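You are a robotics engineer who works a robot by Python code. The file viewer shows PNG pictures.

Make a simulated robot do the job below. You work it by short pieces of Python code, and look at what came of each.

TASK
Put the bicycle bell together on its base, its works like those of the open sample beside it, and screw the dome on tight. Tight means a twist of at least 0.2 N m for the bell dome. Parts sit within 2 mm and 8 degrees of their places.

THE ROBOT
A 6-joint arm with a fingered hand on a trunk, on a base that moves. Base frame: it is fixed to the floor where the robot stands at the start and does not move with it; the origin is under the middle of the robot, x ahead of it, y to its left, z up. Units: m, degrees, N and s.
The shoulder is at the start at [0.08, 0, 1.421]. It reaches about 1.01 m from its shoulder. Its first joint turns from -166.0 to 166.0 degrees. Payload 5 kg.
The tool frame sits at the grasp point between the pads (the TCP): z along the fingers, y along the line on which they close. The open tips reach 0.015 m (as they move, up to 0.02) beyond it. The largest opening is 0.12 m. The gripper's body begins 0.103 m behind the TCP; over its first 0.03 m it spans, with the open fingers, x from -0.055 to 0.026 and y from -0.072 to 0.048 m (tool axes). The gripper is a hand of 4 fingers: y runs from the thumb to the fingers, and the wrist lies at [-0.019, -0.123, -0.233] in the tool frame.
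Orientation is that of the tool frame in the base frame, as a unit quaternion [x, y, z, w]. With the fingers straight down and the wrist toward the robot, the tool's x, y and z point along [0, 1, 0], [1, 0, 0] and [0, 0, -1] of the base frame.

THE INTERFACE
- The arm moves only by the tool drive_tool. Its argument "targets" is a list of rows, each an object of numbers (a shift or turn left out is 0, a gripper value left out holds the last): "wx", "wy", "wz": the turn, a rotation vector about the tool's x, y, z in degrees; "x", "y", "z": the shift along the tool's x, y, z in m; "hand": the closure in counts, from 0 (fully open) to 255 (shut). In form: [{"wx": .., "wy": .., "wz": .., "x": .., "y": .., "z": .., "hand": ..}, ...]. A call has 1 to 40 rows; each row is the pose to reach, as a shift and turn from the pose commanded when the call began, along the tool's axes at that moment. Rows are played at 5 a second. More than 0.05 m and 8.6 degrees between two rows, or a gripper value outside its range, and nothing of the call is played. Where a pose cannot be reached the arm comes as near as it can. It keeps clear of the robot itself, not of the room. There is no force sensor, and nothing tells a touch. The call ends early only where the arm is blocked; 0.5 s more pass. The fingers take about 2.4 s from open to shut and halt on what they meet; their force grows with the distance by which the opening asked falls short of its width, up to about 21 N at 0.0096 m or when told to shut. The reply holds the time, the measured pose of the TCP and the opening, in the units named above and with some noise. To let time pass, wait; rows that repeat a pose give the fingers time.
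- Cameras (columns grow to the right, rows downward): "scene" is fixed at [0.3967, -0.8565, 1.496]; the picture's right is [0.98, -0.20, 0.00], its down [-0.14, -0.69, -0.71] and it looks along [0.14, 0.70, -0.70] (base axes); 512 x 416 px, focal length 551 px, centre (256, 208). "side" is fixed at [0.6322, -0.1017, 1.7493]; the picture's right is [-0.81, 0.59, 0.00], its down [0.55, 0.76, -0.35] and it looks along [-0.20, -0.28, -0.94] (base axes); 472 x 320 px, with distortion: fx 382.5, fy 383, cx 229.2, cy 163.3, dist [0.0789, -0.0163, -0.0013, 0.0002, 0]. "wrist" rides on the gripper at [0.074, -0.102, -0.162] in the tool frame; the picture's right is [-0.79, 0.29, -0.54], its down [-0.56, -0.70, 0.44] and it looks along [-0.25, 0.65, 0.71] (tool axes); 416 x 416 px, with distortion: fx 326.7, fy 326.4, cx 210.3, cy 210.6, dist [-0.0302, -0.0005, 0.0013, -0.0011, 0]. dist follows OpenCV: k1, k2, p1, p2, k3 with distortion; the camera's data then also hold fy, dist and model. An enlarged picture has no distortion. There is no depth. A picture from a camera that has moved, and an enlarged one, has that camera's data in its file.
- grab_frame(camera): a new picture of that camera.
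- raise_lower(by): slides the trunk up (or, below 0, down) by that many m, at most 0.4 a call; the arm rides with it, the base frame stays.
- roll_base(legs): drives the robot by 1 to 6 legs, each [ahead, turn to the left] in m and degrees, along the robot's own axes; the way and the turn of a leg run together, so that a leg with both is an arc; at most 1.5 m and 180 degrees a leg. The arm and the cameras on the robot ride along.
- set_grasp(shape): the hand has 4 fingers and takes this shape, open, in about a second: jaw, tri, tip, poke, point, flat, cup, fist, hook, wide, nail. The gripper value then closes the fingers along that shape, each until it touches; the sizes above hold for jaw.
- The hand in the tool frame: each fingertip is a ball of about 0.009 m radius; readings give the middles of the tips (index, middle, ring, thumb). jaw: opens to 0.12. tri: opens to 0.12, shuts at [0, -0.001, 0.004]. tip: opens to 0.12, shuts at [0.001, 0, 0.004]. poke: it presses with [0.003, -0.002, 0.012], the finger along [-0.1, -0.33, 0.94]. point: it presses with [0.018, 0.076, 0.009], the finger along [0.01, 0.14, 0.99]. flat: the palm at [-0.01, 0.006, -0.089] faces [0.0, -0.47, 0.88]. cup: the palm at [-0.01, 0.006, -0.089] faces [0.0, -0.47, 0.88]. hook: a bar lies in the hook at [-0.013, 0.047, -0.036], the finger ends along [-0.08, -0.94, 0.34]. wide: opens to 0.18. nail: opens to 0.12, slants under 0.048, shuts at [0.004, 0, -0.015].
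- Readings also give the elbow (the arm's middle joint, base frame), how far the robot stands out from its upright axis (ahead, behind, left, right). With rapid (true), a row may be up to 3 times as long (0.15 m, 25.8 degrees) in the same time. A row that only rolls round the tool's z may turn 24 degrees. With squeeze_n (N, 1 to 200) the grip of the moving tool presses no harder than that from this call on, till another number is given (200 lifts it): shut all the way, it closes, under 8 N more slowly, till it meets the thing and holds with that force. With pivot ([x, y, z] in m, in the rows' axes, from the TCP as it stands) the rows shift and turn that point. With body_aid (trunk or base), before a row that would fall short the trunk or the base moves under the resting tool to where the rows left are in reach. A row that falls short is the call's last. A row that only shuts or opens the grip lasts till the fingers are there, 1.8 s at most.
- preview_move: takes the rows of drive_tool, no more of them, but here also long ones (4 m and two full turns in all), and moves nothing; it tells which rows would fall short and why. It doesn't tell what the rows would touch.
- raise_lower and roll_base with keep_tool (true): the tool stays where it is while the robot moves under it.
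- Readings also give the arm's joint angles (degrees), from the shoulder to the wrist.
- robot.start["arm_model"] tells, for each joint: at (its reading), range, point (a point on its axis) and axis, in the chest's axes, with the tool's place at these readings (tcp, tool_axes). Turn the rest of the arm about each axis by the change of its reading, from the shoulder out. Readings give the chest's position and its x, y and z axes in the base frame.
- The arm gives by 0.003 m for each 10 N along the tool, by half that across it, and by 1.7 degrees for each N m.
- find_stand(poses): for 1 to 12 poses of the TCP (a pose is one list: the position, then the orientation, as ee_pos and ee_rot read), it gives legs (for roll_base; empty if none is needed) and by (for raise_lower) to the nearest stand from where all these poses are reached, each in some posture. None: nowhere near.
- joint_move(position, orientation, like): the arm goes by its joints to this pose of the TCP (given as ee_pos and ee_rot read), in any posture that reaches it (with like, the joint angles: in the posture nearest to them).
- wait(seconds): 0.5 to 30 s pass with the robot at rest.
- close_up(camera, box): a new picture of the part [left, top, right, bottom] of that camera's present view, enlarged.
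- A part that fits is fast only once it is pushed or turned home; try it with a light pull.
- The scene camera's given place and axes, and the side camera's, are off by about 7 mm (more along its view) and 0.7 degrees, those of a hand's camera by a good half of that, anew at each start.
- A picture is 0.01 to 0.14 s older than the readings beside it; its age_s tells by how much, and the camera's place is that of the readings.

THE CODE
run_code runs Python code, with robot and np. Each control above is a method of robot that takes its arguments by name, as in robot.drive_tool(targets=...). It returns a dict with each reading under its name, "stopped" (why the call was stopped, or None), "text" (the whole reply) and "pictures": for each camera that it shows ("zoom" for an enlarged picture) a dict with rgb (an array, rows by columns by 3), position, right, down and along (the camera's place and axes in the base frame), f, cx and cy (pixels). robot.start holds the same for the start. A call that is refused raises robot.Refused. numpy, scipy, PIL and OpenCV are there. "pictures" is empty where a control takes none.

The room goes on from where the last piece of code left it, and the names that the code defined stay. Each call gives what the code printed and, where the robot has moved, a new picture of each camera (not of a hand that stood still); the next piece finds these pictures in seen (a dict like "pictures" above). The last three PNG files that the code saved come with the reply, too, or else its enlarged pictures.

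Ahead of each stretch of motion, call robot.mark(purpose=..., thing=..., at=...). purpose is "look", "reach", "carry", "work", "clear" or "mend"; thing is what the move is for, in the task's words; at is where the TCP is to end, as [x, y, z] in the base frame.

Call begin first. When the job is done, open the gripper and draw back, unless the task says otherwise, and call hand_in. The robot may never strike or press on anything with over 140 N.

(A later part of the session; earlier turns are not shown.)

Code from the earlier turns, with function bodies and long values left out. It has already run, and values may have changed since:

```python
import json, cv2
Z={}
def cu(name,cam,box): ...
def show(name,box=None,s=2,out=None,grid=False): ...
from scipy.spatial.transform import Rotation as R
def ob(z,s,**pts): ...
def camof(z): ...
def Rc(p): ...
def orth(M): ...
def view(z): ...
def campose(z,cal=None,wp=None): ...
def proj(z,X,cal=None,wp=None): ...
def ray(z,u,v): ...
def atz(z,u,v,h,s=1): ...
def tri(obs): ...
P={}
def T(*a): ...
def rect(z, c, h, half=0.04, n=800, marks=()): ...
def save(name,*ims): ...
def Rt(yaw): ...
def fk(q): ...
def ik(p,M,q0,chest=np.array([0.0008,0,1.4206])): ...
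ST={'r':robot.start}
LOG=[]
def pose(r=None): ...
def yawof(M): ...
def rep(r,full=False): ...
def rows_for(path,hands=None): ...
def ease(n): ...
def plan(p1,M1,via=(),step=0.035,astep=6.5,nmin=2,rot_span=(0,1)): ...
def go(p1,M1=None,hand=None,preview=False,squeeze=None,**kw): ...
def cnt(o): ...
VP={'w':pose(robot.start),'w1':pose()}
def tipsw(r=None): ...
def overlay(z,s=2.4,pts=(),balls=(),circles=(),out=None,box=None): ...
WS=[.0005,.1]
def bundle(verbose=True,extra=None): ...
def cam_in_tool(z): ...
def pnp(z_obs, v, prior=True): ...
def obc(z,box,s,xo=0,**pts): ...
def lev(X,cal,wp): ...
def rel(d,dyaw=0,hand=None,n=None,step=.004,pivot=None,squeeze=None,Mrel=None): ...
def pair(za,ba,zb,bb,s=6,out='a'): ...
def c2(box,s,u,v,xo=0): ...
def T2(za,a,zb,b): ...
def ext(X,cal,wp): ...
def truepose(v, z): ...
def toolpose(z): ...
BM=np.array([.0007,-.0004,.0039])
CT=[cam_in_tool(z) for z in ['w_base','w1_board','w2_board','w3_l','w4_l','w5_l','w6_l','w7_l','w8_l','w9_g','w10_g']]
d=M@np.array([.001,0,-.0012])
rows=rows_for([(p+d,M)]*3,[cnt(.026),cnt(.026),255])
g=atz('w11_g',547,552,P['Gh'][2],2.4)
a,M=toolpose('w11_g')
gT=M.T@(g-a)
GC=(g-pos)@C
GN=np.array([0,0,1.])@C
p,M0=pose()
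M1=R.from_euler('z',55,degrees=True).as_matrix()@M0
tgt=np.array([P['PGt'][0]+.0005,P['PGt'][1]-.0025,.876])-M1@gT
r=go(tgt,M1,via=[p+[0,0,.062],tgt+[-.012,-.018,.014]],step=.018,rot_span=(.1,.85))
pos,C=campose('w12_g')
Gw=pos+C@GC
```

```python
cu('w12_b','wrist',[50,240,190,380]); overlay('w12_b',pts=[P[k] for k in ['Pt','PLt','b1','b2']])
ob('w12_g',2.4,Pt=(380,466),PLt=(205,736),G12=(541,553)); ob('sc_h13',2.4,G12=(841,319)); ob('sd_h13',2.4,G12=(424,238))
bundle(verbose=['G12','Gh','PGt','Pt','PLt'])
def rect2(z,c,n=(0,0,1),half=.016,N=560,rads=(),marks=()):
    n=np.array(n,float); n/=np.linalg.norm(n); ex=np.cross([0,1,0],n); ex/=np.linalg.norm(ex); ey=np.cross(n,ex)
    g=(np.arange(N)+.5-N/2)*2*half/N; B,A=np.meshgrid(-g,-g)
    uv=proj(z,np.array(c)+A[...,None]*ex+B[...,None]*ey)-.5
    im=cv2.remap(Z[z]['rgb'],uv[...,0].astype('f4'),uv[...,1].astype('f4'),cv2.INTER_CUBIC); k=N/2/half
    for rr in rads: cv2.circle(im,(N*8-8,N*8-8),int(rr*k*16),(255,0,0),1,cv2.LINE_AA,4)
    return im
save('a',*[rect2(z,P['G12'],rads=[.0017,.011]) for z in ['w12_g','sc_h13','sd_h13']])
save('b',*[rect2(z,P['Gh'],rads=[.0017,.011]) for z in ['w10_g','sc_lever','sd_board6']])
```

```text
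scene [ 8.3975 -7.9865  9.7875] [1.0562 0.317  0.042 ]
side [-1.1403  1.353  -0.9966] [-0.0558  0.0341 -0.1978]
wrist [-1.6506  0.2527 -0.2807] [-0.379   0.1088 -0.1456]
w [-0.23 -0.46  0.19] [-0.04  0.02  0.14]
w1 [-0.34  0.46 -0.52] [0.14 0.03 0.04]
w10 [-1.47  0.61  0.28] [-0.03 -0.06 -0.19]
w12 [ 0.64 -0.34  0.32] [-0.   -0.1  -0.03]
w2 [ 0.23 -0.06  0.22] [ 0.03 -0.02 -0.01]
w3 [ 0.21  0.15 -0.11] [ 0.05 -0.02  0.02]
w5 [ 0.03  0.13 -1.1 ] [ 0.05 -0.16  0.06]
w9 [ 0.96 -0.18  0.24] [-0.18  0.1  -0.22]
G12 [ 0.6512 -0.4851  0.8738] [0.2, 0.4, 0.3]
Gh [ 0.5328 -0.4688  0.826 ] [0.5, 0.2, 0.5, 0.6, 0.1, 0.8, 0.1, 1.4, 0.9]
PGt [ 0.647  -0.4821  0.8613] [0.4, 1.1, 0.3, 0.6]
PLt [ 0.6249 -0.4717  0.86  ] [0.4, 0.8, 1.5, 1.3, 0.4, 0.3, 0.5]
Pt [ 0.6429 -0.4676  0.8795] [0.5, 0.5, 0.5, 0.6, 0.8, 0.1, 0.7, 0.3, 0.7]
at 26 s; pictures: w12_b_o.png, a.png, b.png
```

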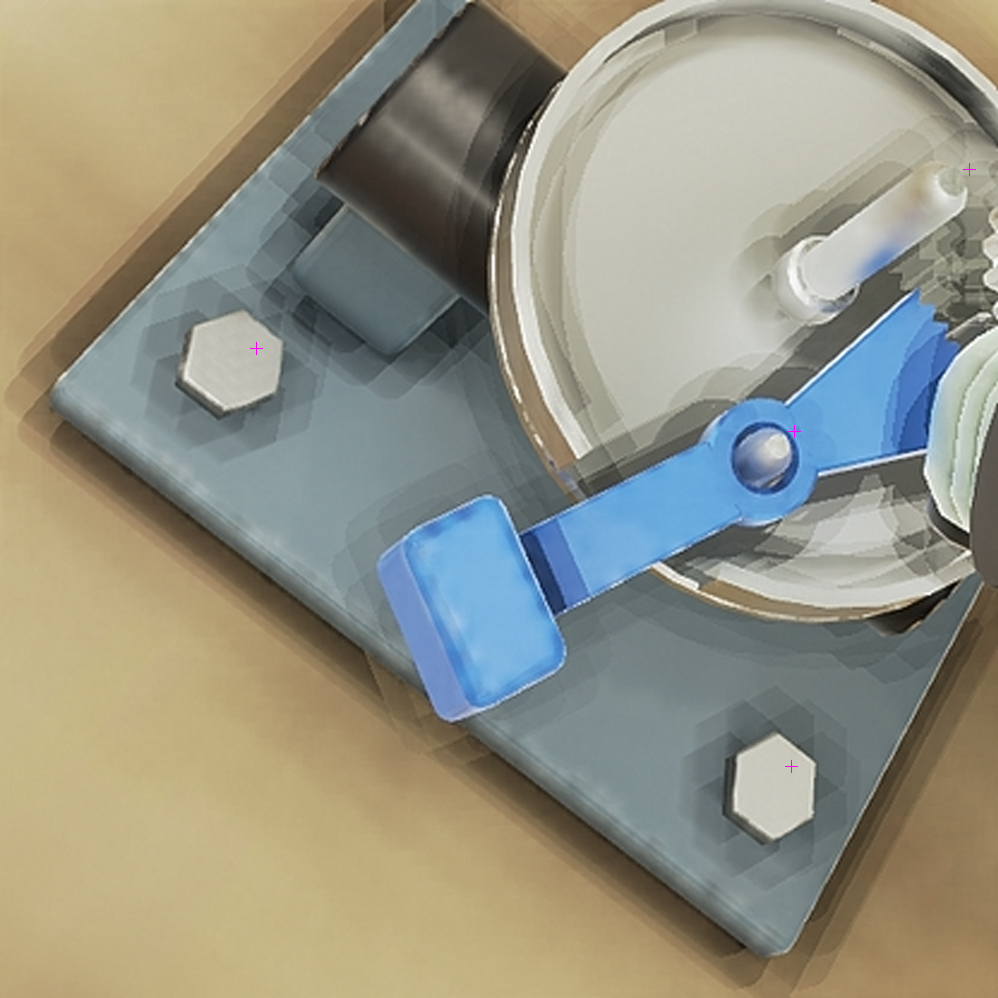

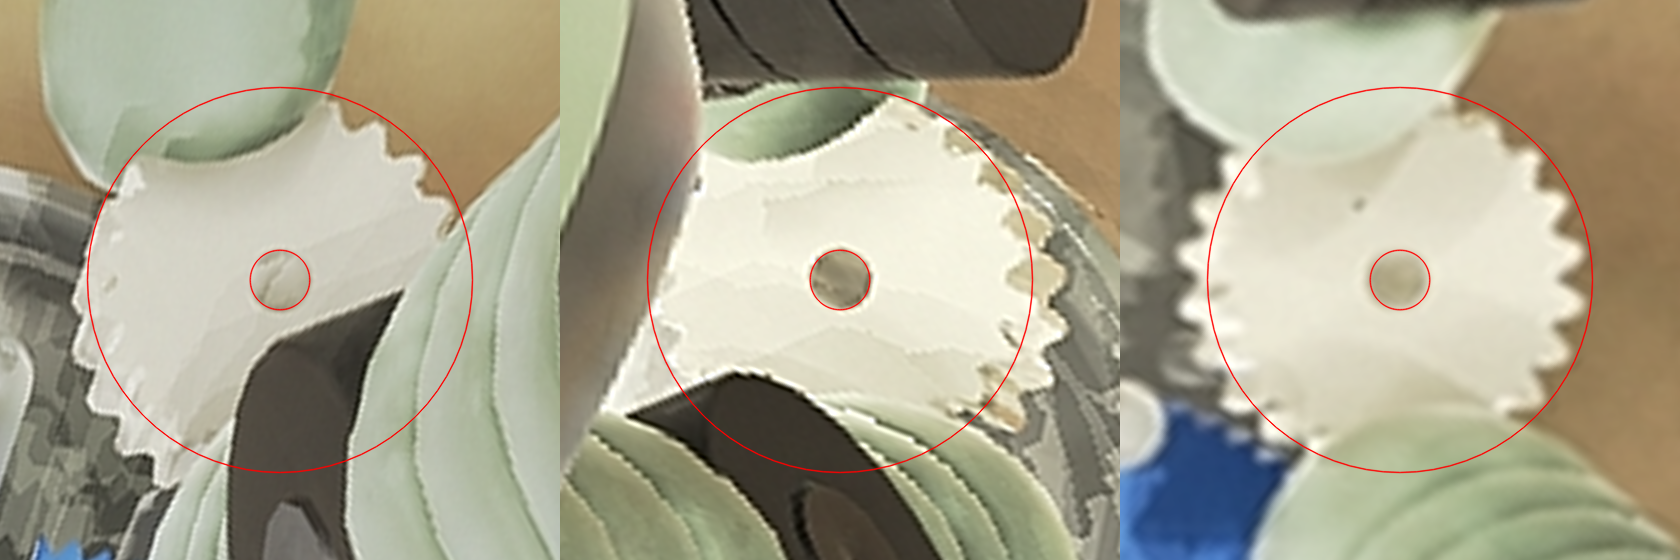

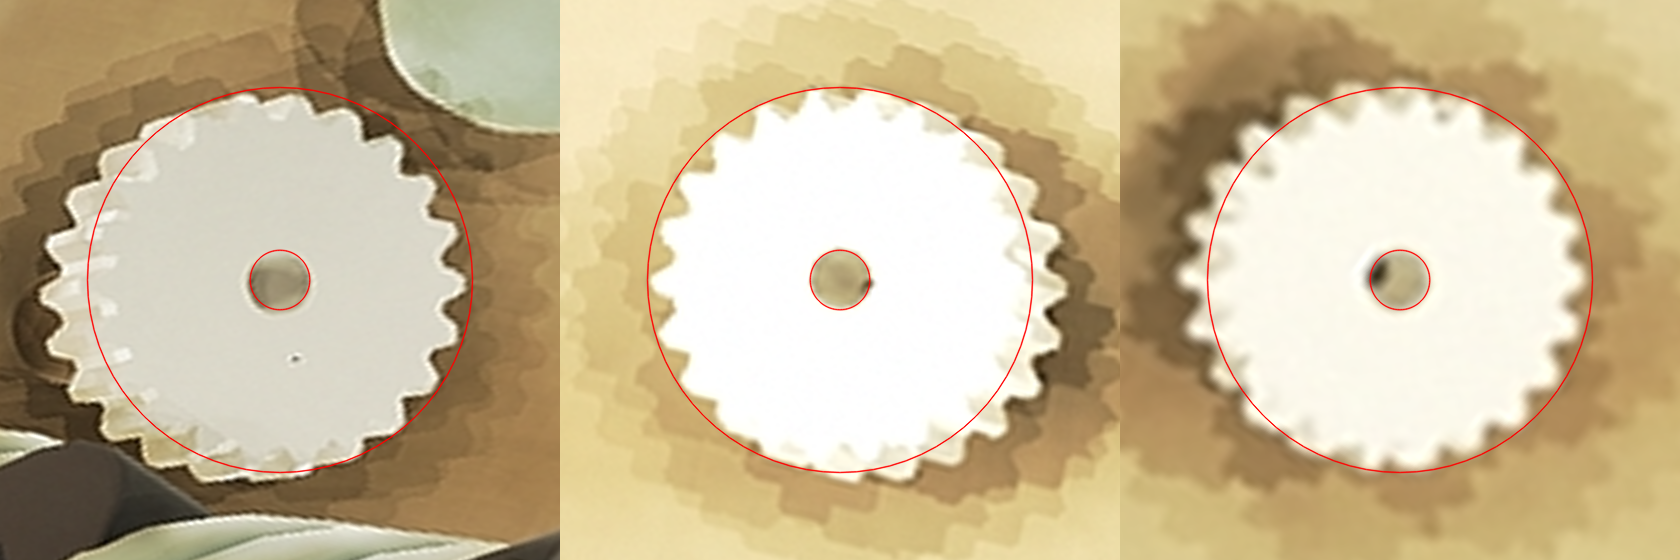

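```python
ob('w12_b',2.4,b1=(233,360),b2=(774,786))
bundle(verbose=['G12','PGt','sGh'])
save('a',*[rect2(z,P['sGh'],rads=[.0017,.011]) for z in ['w1_sample','w5_s','sd_sample6']])
```

```text
scene [ 8.6568 -7.6115 10.0379] [1.0791 0.2947 0.0399]
side [-1.1932  1.3762 -0.5065] [-0.0488  0.0348 -0.2033]
wrist [-1.616   0.3894 -0.0788] [-0.3543  0.1028 -0.1602]
w [-0.23 -0.48  0.22] [-0.03  0.03  0.12]
w1 [-0.34  0.49 -0.48] [0.15 0.02 0.02]
w10 [-1.53  0.65  0.42] [-0.02 -0.07 -0.2 ]
w12 [ 0.81 -0.4  -0.2 ] [-0.06 -0.1   0.03]
w2 [ 0.24 -0.01  0.3 ] [ 0.03 -0.03 -0.03]
w3 [ 0.22  0.17 -0.04] [ 0.05 -0.02  0.02]
w5 [ 0.03  0.09 -1.03] [ 0.04 -0.15  0.05]
w9 [ 0.89 -0.14  0.37] [-0.17  0.09 -0.23]
G12 [ 0.6511 -0.4851  0.8739] [0.2, 0.4, 0.3]
PGt [ 0.6469 -0.4821  0.8613] [0.4, 1.1, 0.3, 0.6]
sGh [ 0.6783 -0.6017  0.8614] [0.2, 0.1, 0.1]
at 26 s; pictures: a.png
```

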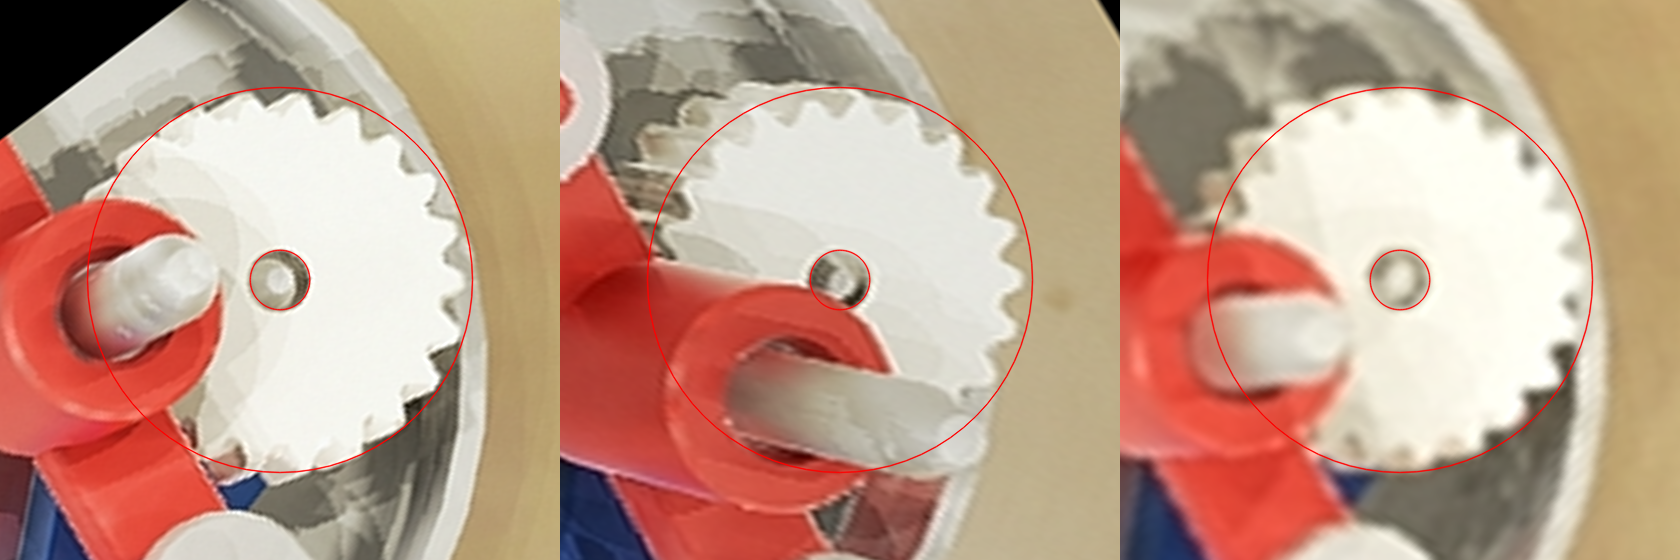

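```python
d=P['PGt']-P['G12']; d[2]=-.0025
r=rel(d,dyaw=8,pivot=P['G12'],n=4)
VP['w13']=pose()
cu('w13_g','wrist',[130,200,270,340]); cu('sc_h14','scene',[320,312,405,395]); cu('sd_h14','side',[100,155,178,208])
def crop(z,b,s=6): return cv2.resize(Z[z]['rgb'][b[1]:b[1]+b[2],b[0]:b[0]+b[2]],None,fx=s,fy=s,interpolation=cv2.INTER_CUBIC)
pair('sc_h14',[260,70,150],'sd_h14',[120,40,150]); show('w13_g',s=2.4)
```

```text
t 27.2 p [ 0.6467 -0.4827  0.8758] yaw 17.65 zaxis [ 0.0509  0.0222 -0.9985] open 0.0123 stopped None q [50.8, 56.7, 0.0, 46.6, 37.0, -87.1, -64.8]
at 27 s; pictures: scene, wrist, side, a.png, w13_g_v.png
```

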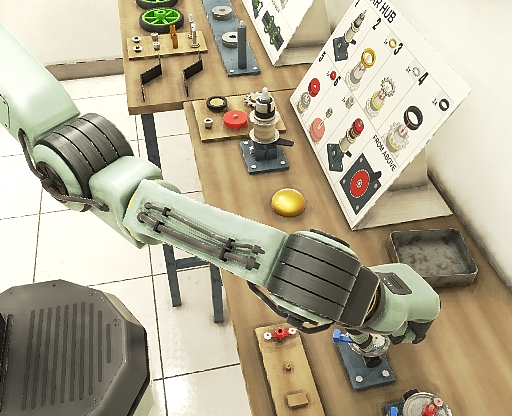

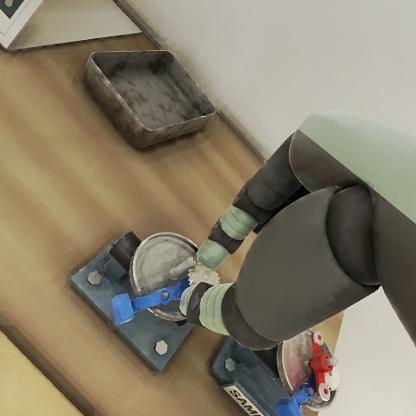

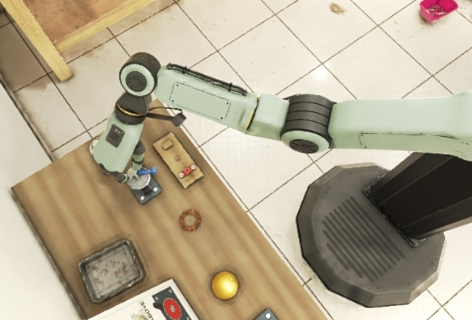

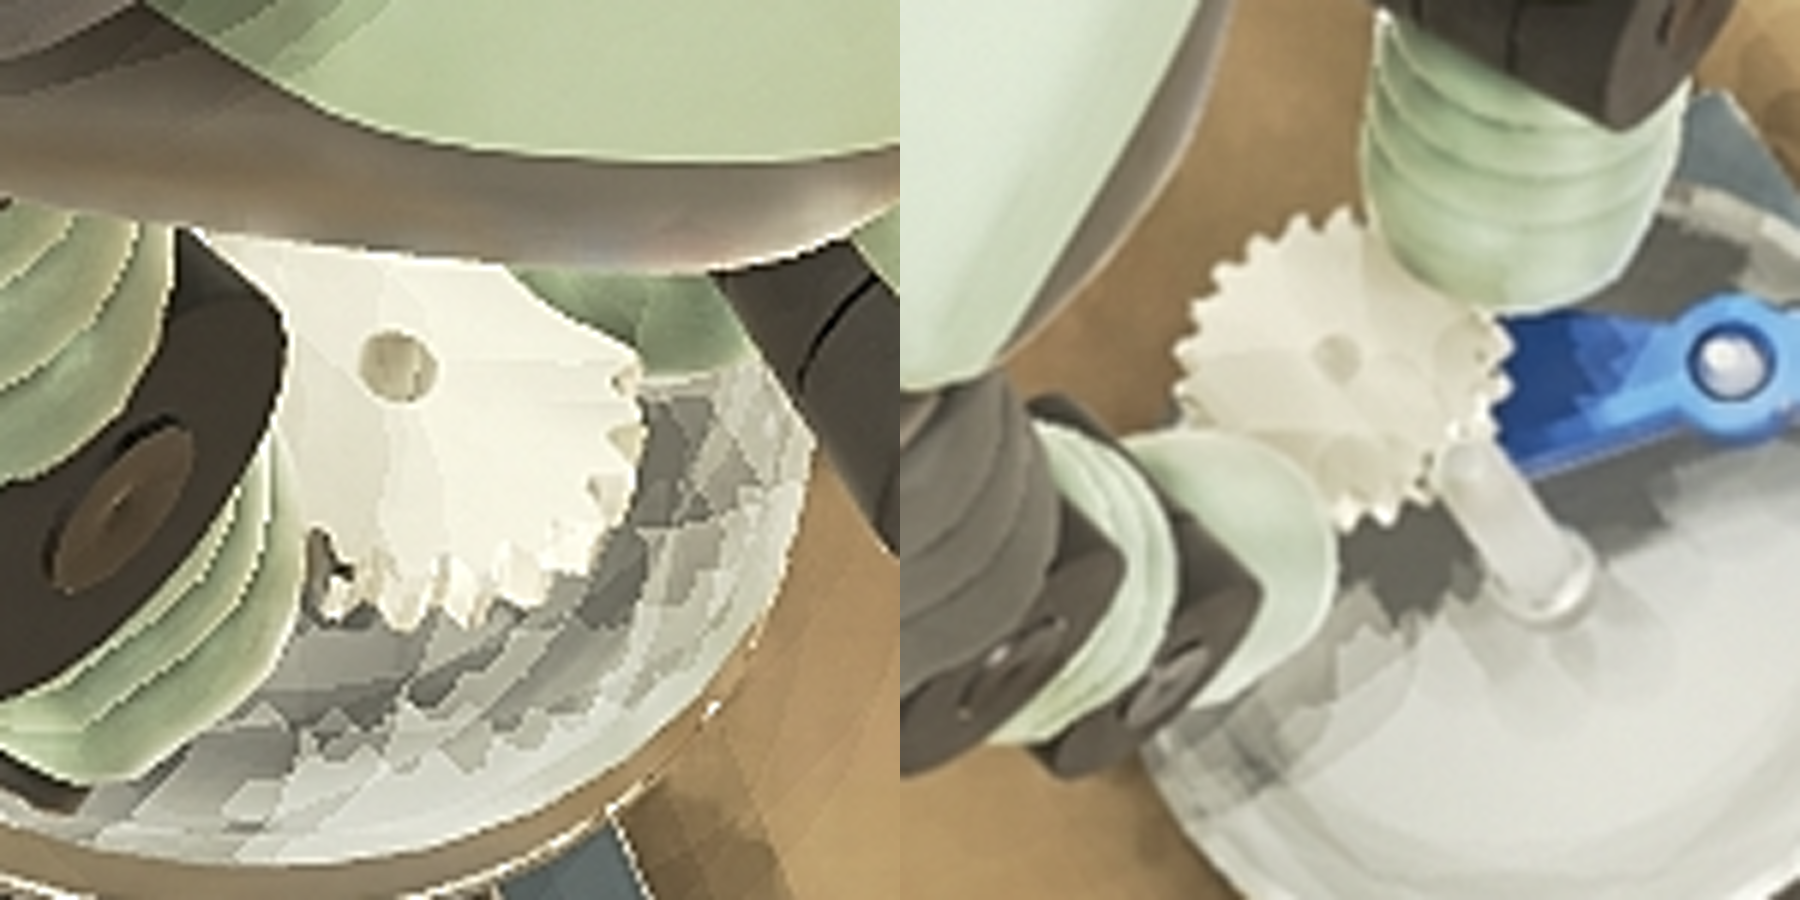

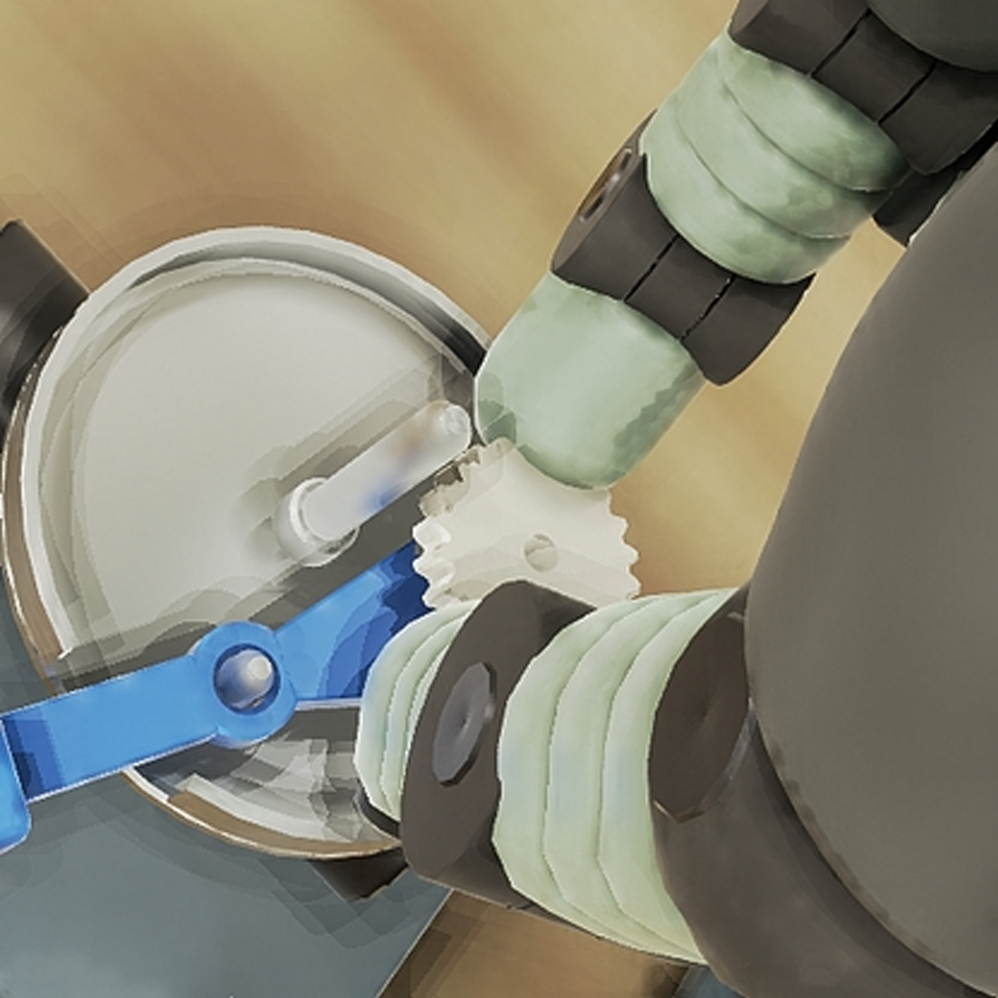

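```python
g=T2('sc_h14',c2([260,70],6,398,367),'sd_h14',c2([120,40],6,1339,358,900))
pnp([('w13_g',P['Pt'],np.array([454,420])/2.4),('w13_g',P['PLt'],np.array([259,666])/2.4)],'w13')
g3=tri([('sc_h14',*c2([260,70],6,398,367)),('sd_h14',*c2([120,40],6,1339,358,900)),('w13_g',541/2.4,553/2.4)]); print(g3,P['PGt']-g3)
```

```text
[ 0.646  -0.482   0.8717] 0.6 0.4
w13 [ 0.15 -0.02  0.9 ] [ 0.01 -0.06 -0.02] [ 1.1 -0.6 -0.9  0.5]
[ 0.6459 -0.4821  0.8717] [ 0.001  -0.     -0.0104]
at 27 s; pictures: none, as the robot has not moved
```

```python
r=rel([.001,0,-.002])
def look(i,wb=[130,200,270,340]):
    VP[f'w{i}']=pose()
    cu(f'w{i}_g','wrist',wb); cu(f'sc_{i}','scene',[320,312,405,395]); cu(f'sd_{i}','side',[100,155,178,208])
look(14); pair('sc_14',[260,70,150],'sd_14',[120,40,150])
```

```text
t 27.9 p [ 0.6467 -0.4828  0.8736] yaw 17.65 zaxis [ 0.0493  0.0234 -0.9985] open 0.0123 stopped None q [50.7, 56.9, 0.0, 45.9, 37.0, -86.7, -65.0]
at 28 s; pictures: scene, wrist, side, a.png
```

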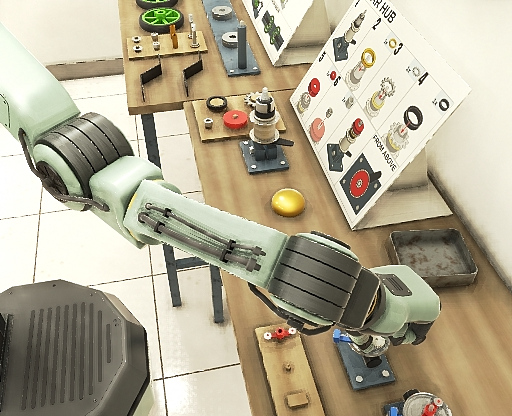

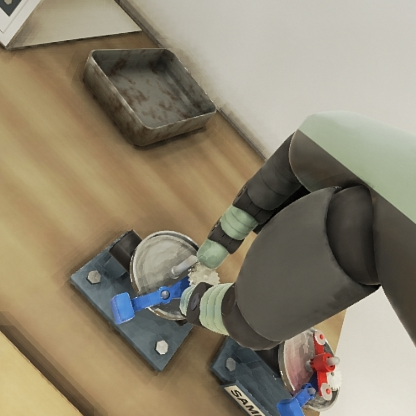

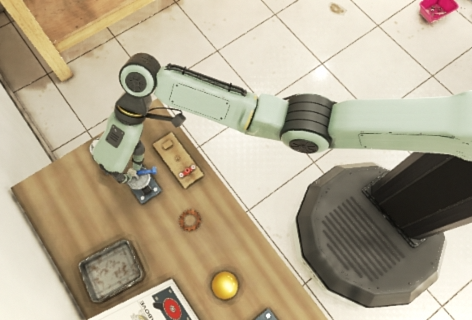

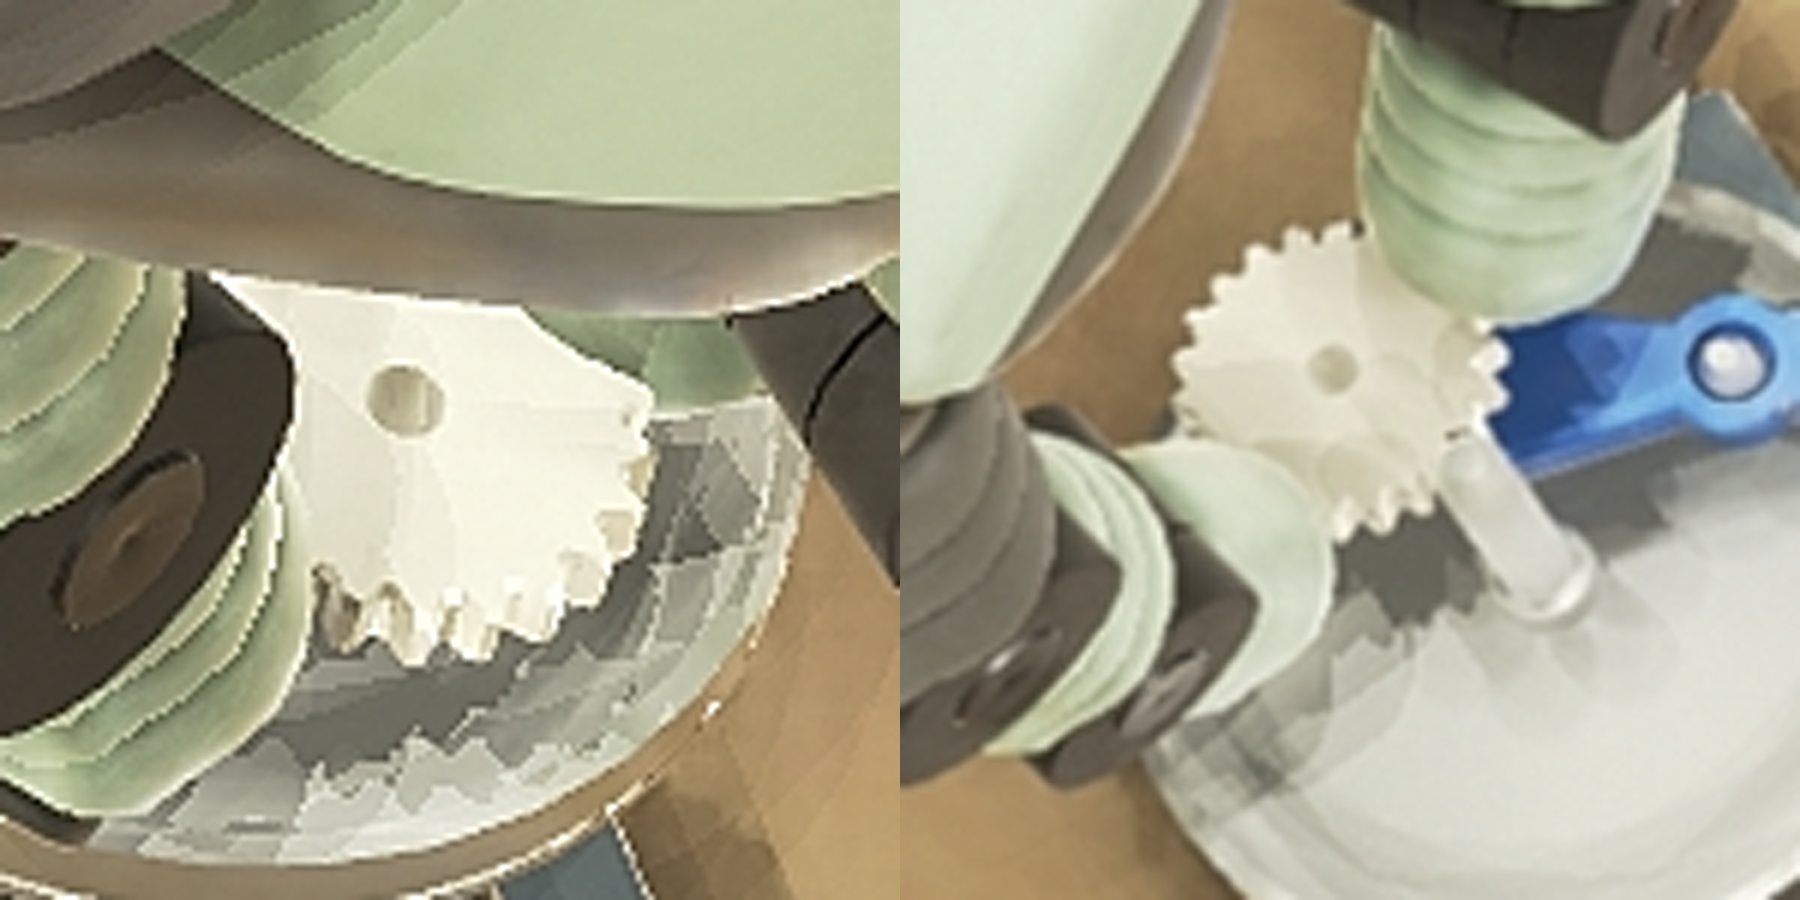

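```python
g=T2('sc_14',c2([260,70],6,406,401),'sd_14',c2([120,40],6,1334,369,900)); d=P['PGt']-g; print(d)
if np.linalg.norm(d[:2])<.0006:
    r=rel([d[0],d[1],-.0043],step=.0012)
    look(15); pair('sc_15',[260,70,150],'sd_15',[120,40,150]); show('w15_g',s=2.4)
```

```text
[ 0.6466 -0.4825  0.8695] 0.4 0.2
[ 0.0003  0.0003 -0.0082]
t 28.9 p [ 0.6479 -0.4839  0.8719] yaw 17.65 zaxis [ 0.0497  0.0206 -0.9986] open 0.0123 stopped None q [50.7, 57.0, 0.0, 45.3, 37.0, -86.2, -65.3]
at 29 s; pictures: scene, wrist, side, a.png, w15_g_v.png
```

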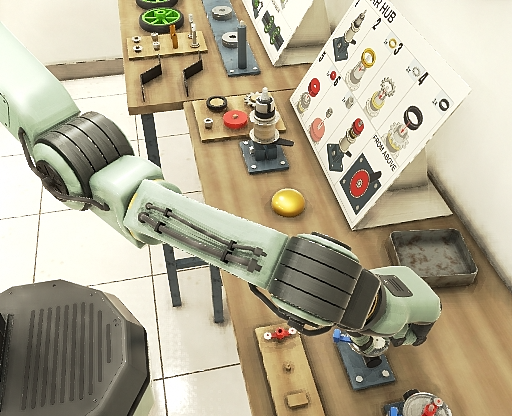

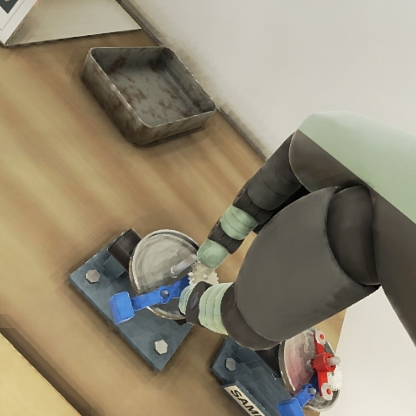

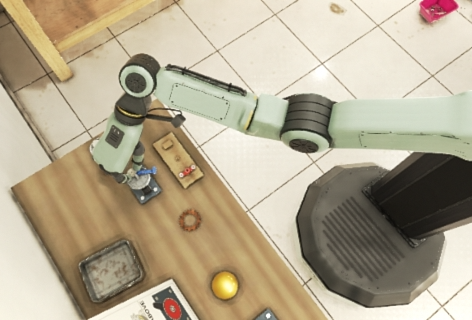

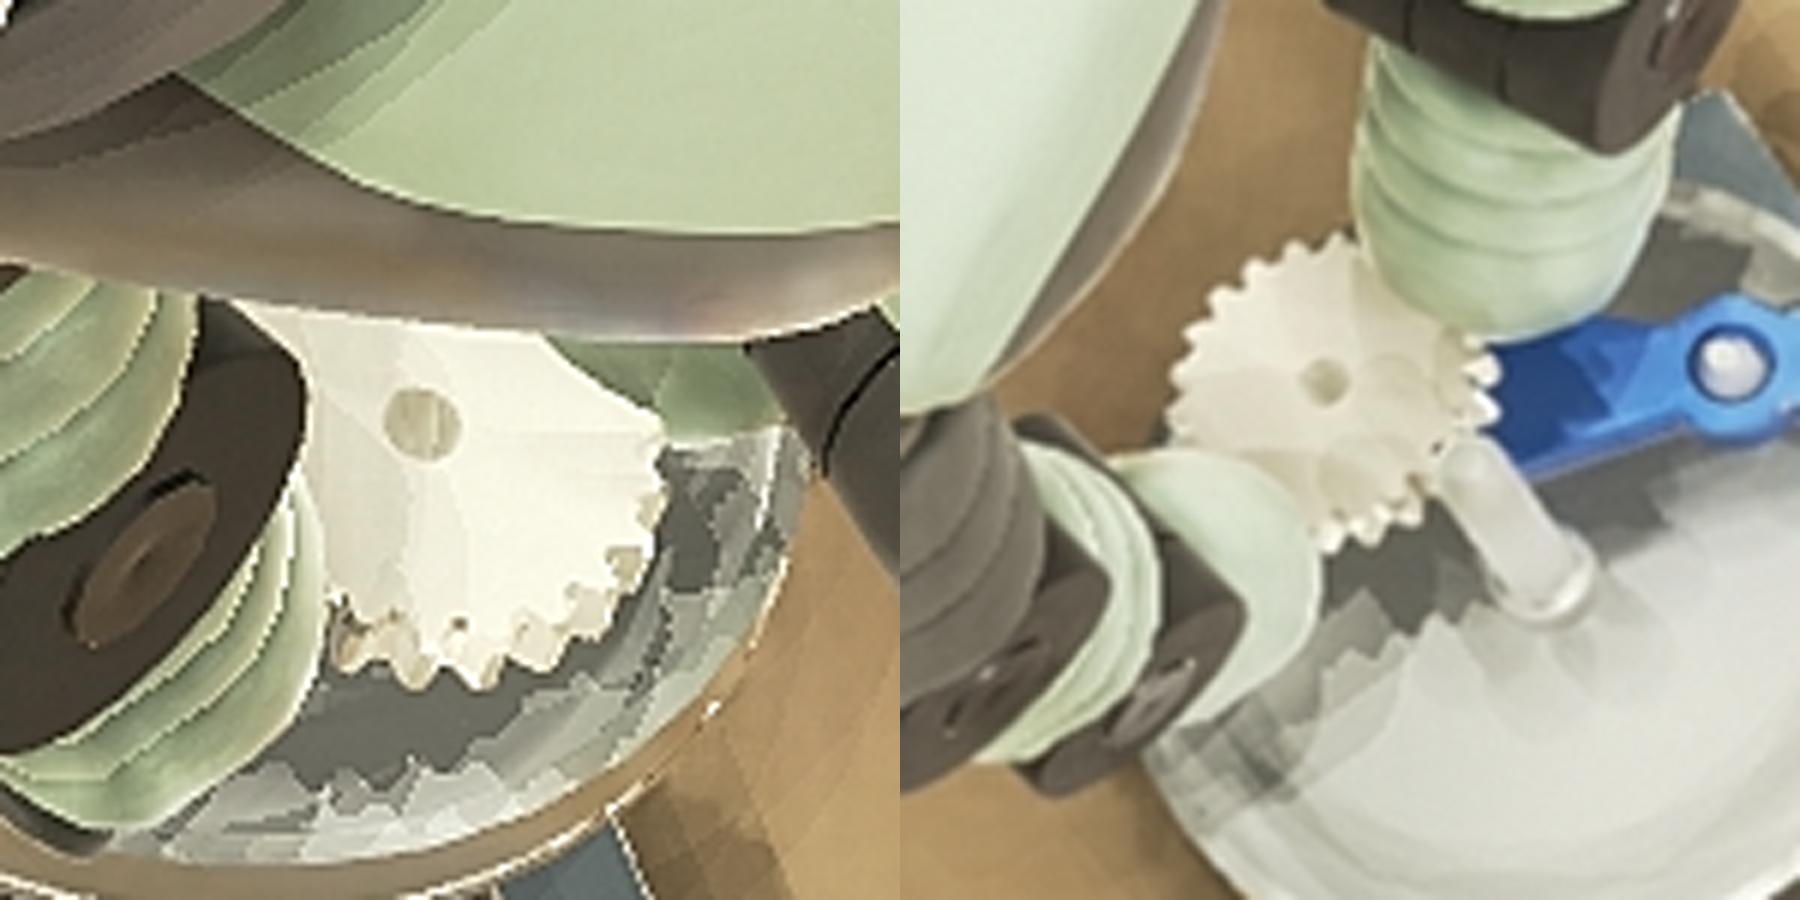

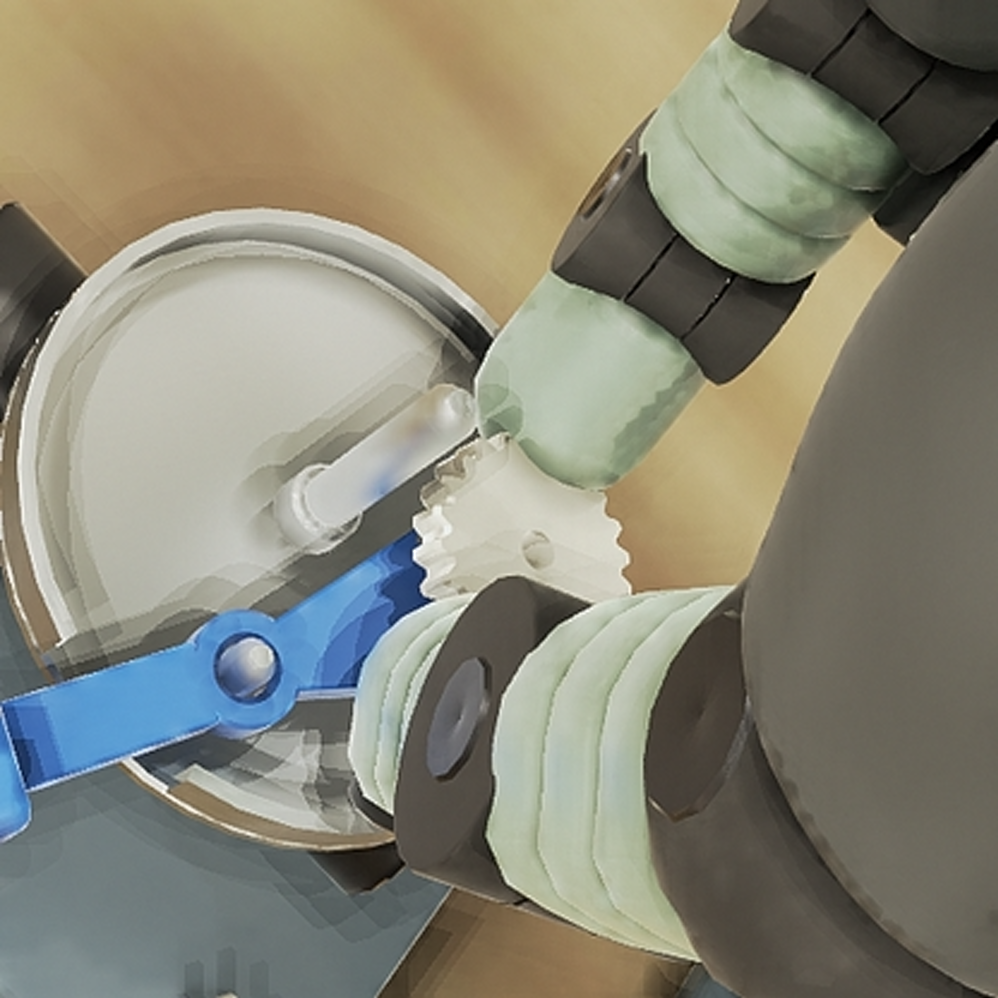

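```python
g=T2('sc_15',c2([260,70],6,422,425),'sd_15',c2([120,40],6,1325,381,900)); d=P['PGt']-g; print(d)
pnp([('w15_g',P['Pt'],np.array([459,403])/2.4),('w15_g',P['PLt'],np.array([262,654])/2.4),('w15_g',g,np.array([538,550])/2.4)],'w15')
save('a',*[rect2(z,g,rads=[.0017,.0105]) for z in ['w15_g','sc_15','sd_15']])
g14=T2('sc_14',c2([260,70],6,406,401),'sd_14',c2([120,40],6,1334,369,900))
pnp([('w14_g',g14,np.array([541,553])/2.4)],'w14')
save('b',*[rect2(z,g14,rads=[.0017,.0105]) for z in ['w14_g','sc_14','sd_14']])
save('c',crop('sc_14',[90,60,170],5),crop('sc_15',[90,60,170],5))
```

```text
[ 0.6475 -0.4828  0.8678] 0.2 0.2
[-0.0006  0.0007 -0.0065]
w15 [ 0.2  -0.66  0.94] [-0.02 -0.07 -0.06] [ 1.8  0.1 -1.2  0.6 -0.4 -0.8]
[ 0.6466 -0.4825  0.8695] 0.4 0.2
w14 [ 0.33 -0.8   0.44] [-0.09 -0.07 -0.06] [0.2 0.1]
at 29 s; pictures: a.png, b.png, c.png
```

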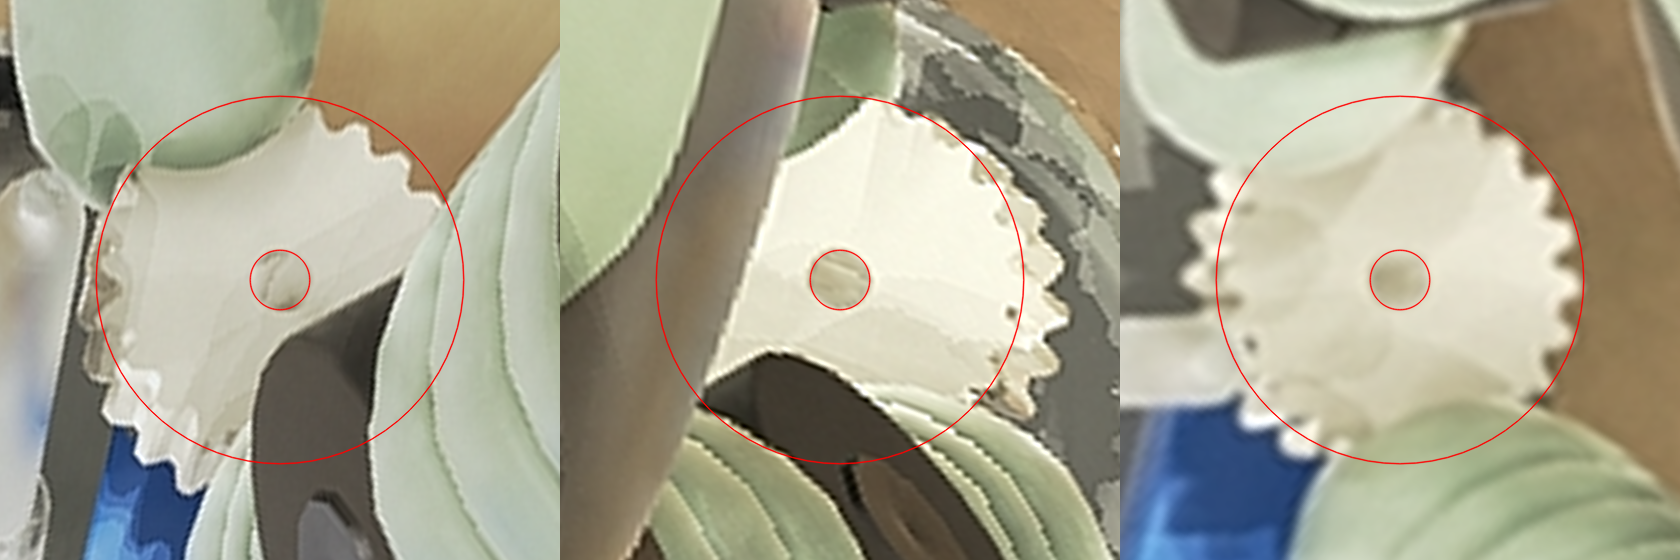

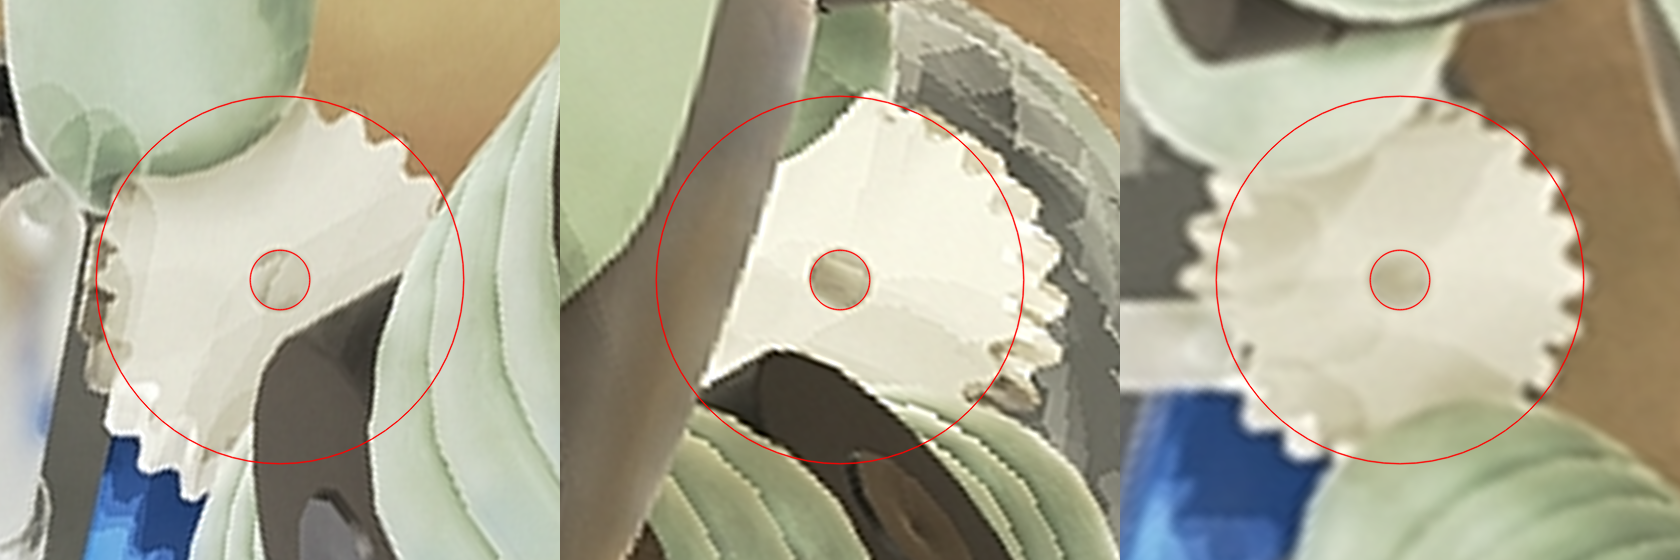

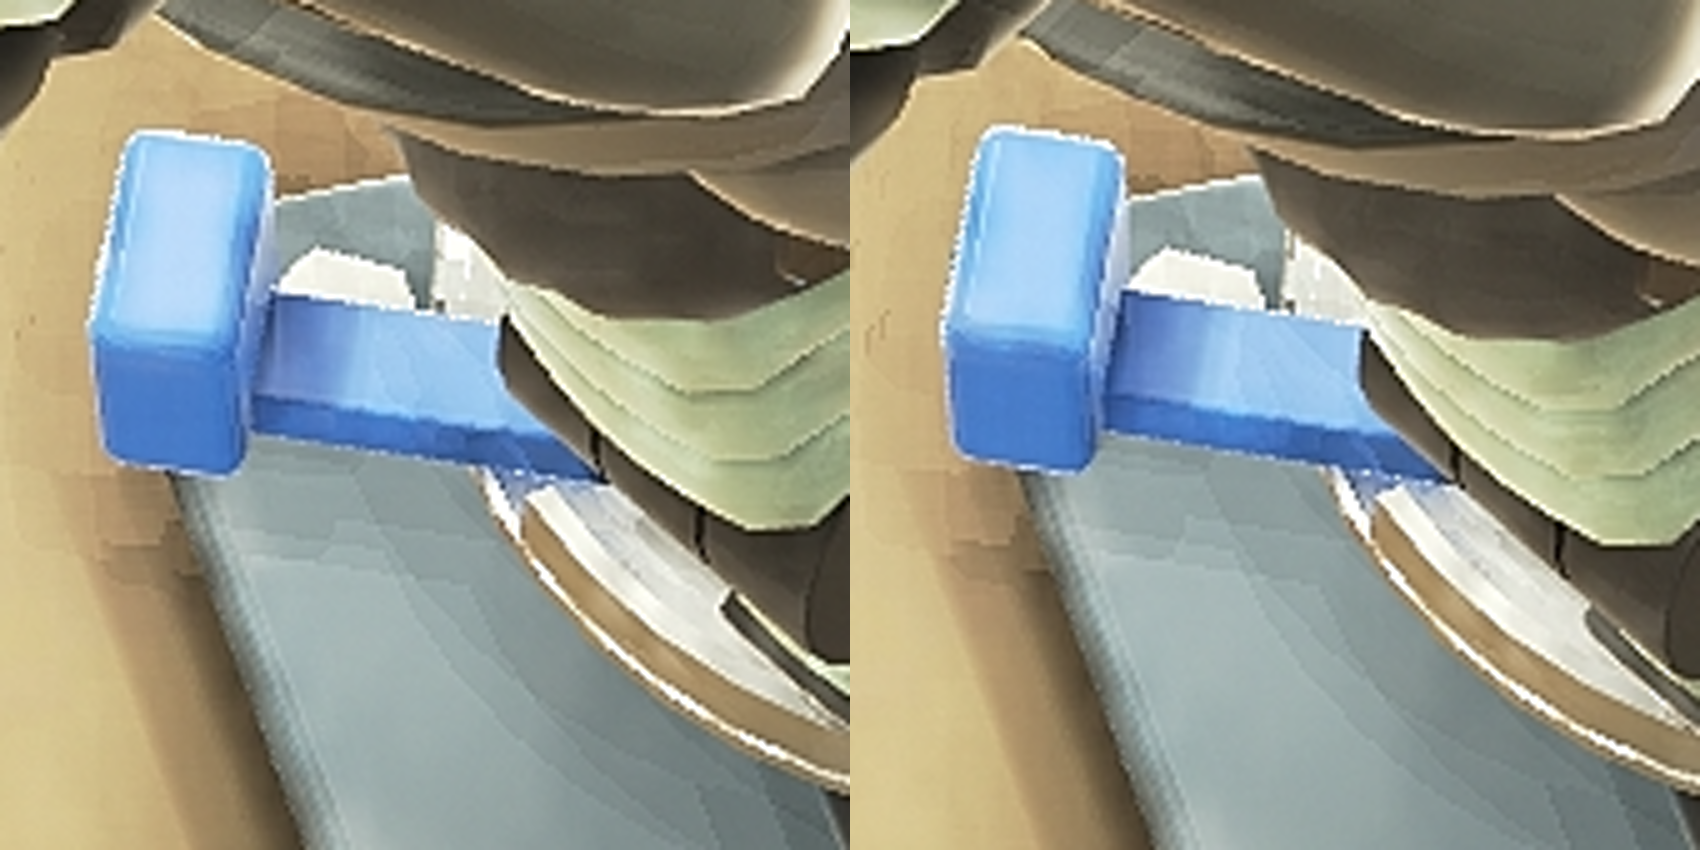

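```python
print(ST['r']['fingertips'],LOG[-2]['fingertips'])
r=rel([-.0006,.0008,0]); print(r['fingertips'])
look(16); pair('sc_16',[260,70,150],'sd_16',[120,40,150]); show('w16_g',s=2.4); save('c',crop('sc_15',[90,60,170],5),crop('sc_16',[90,60,170],5))
```

```text
[[0.0021, 0.0148, 0.0057], [-0.011, -0.0025, -0.0688], [-0.033, -0.0049, -0.0782], [0.0008, -0.0193, 0.0034]] [[0.0021, 0.0148, 0.0057], [-0.011, -0.0025, -0.0688], [-0.033, -0.0049, -0.0782], [0.0006, -0.0185, 0.0036]]
t 29.4 p [ 0.6475 -0.4835  0.8718] yaw 17.65 zaxis [ 0.0486  0.019  -0.9986] open 0.0123 stopped None q [50.7, 56.8, 0.0, 45.7, 36.9, -86.3, -65.3]
[[0.0012, 0.0147, 0.0063], [-0.011, -0.0025, -0.0688], [-0.033, -0.0049, -0.0782], [0.0007, -0.018, 0.0035]]
at 29 s; pictures: scene, wrist, side, a.png, w16_g_v.png, c.png
```

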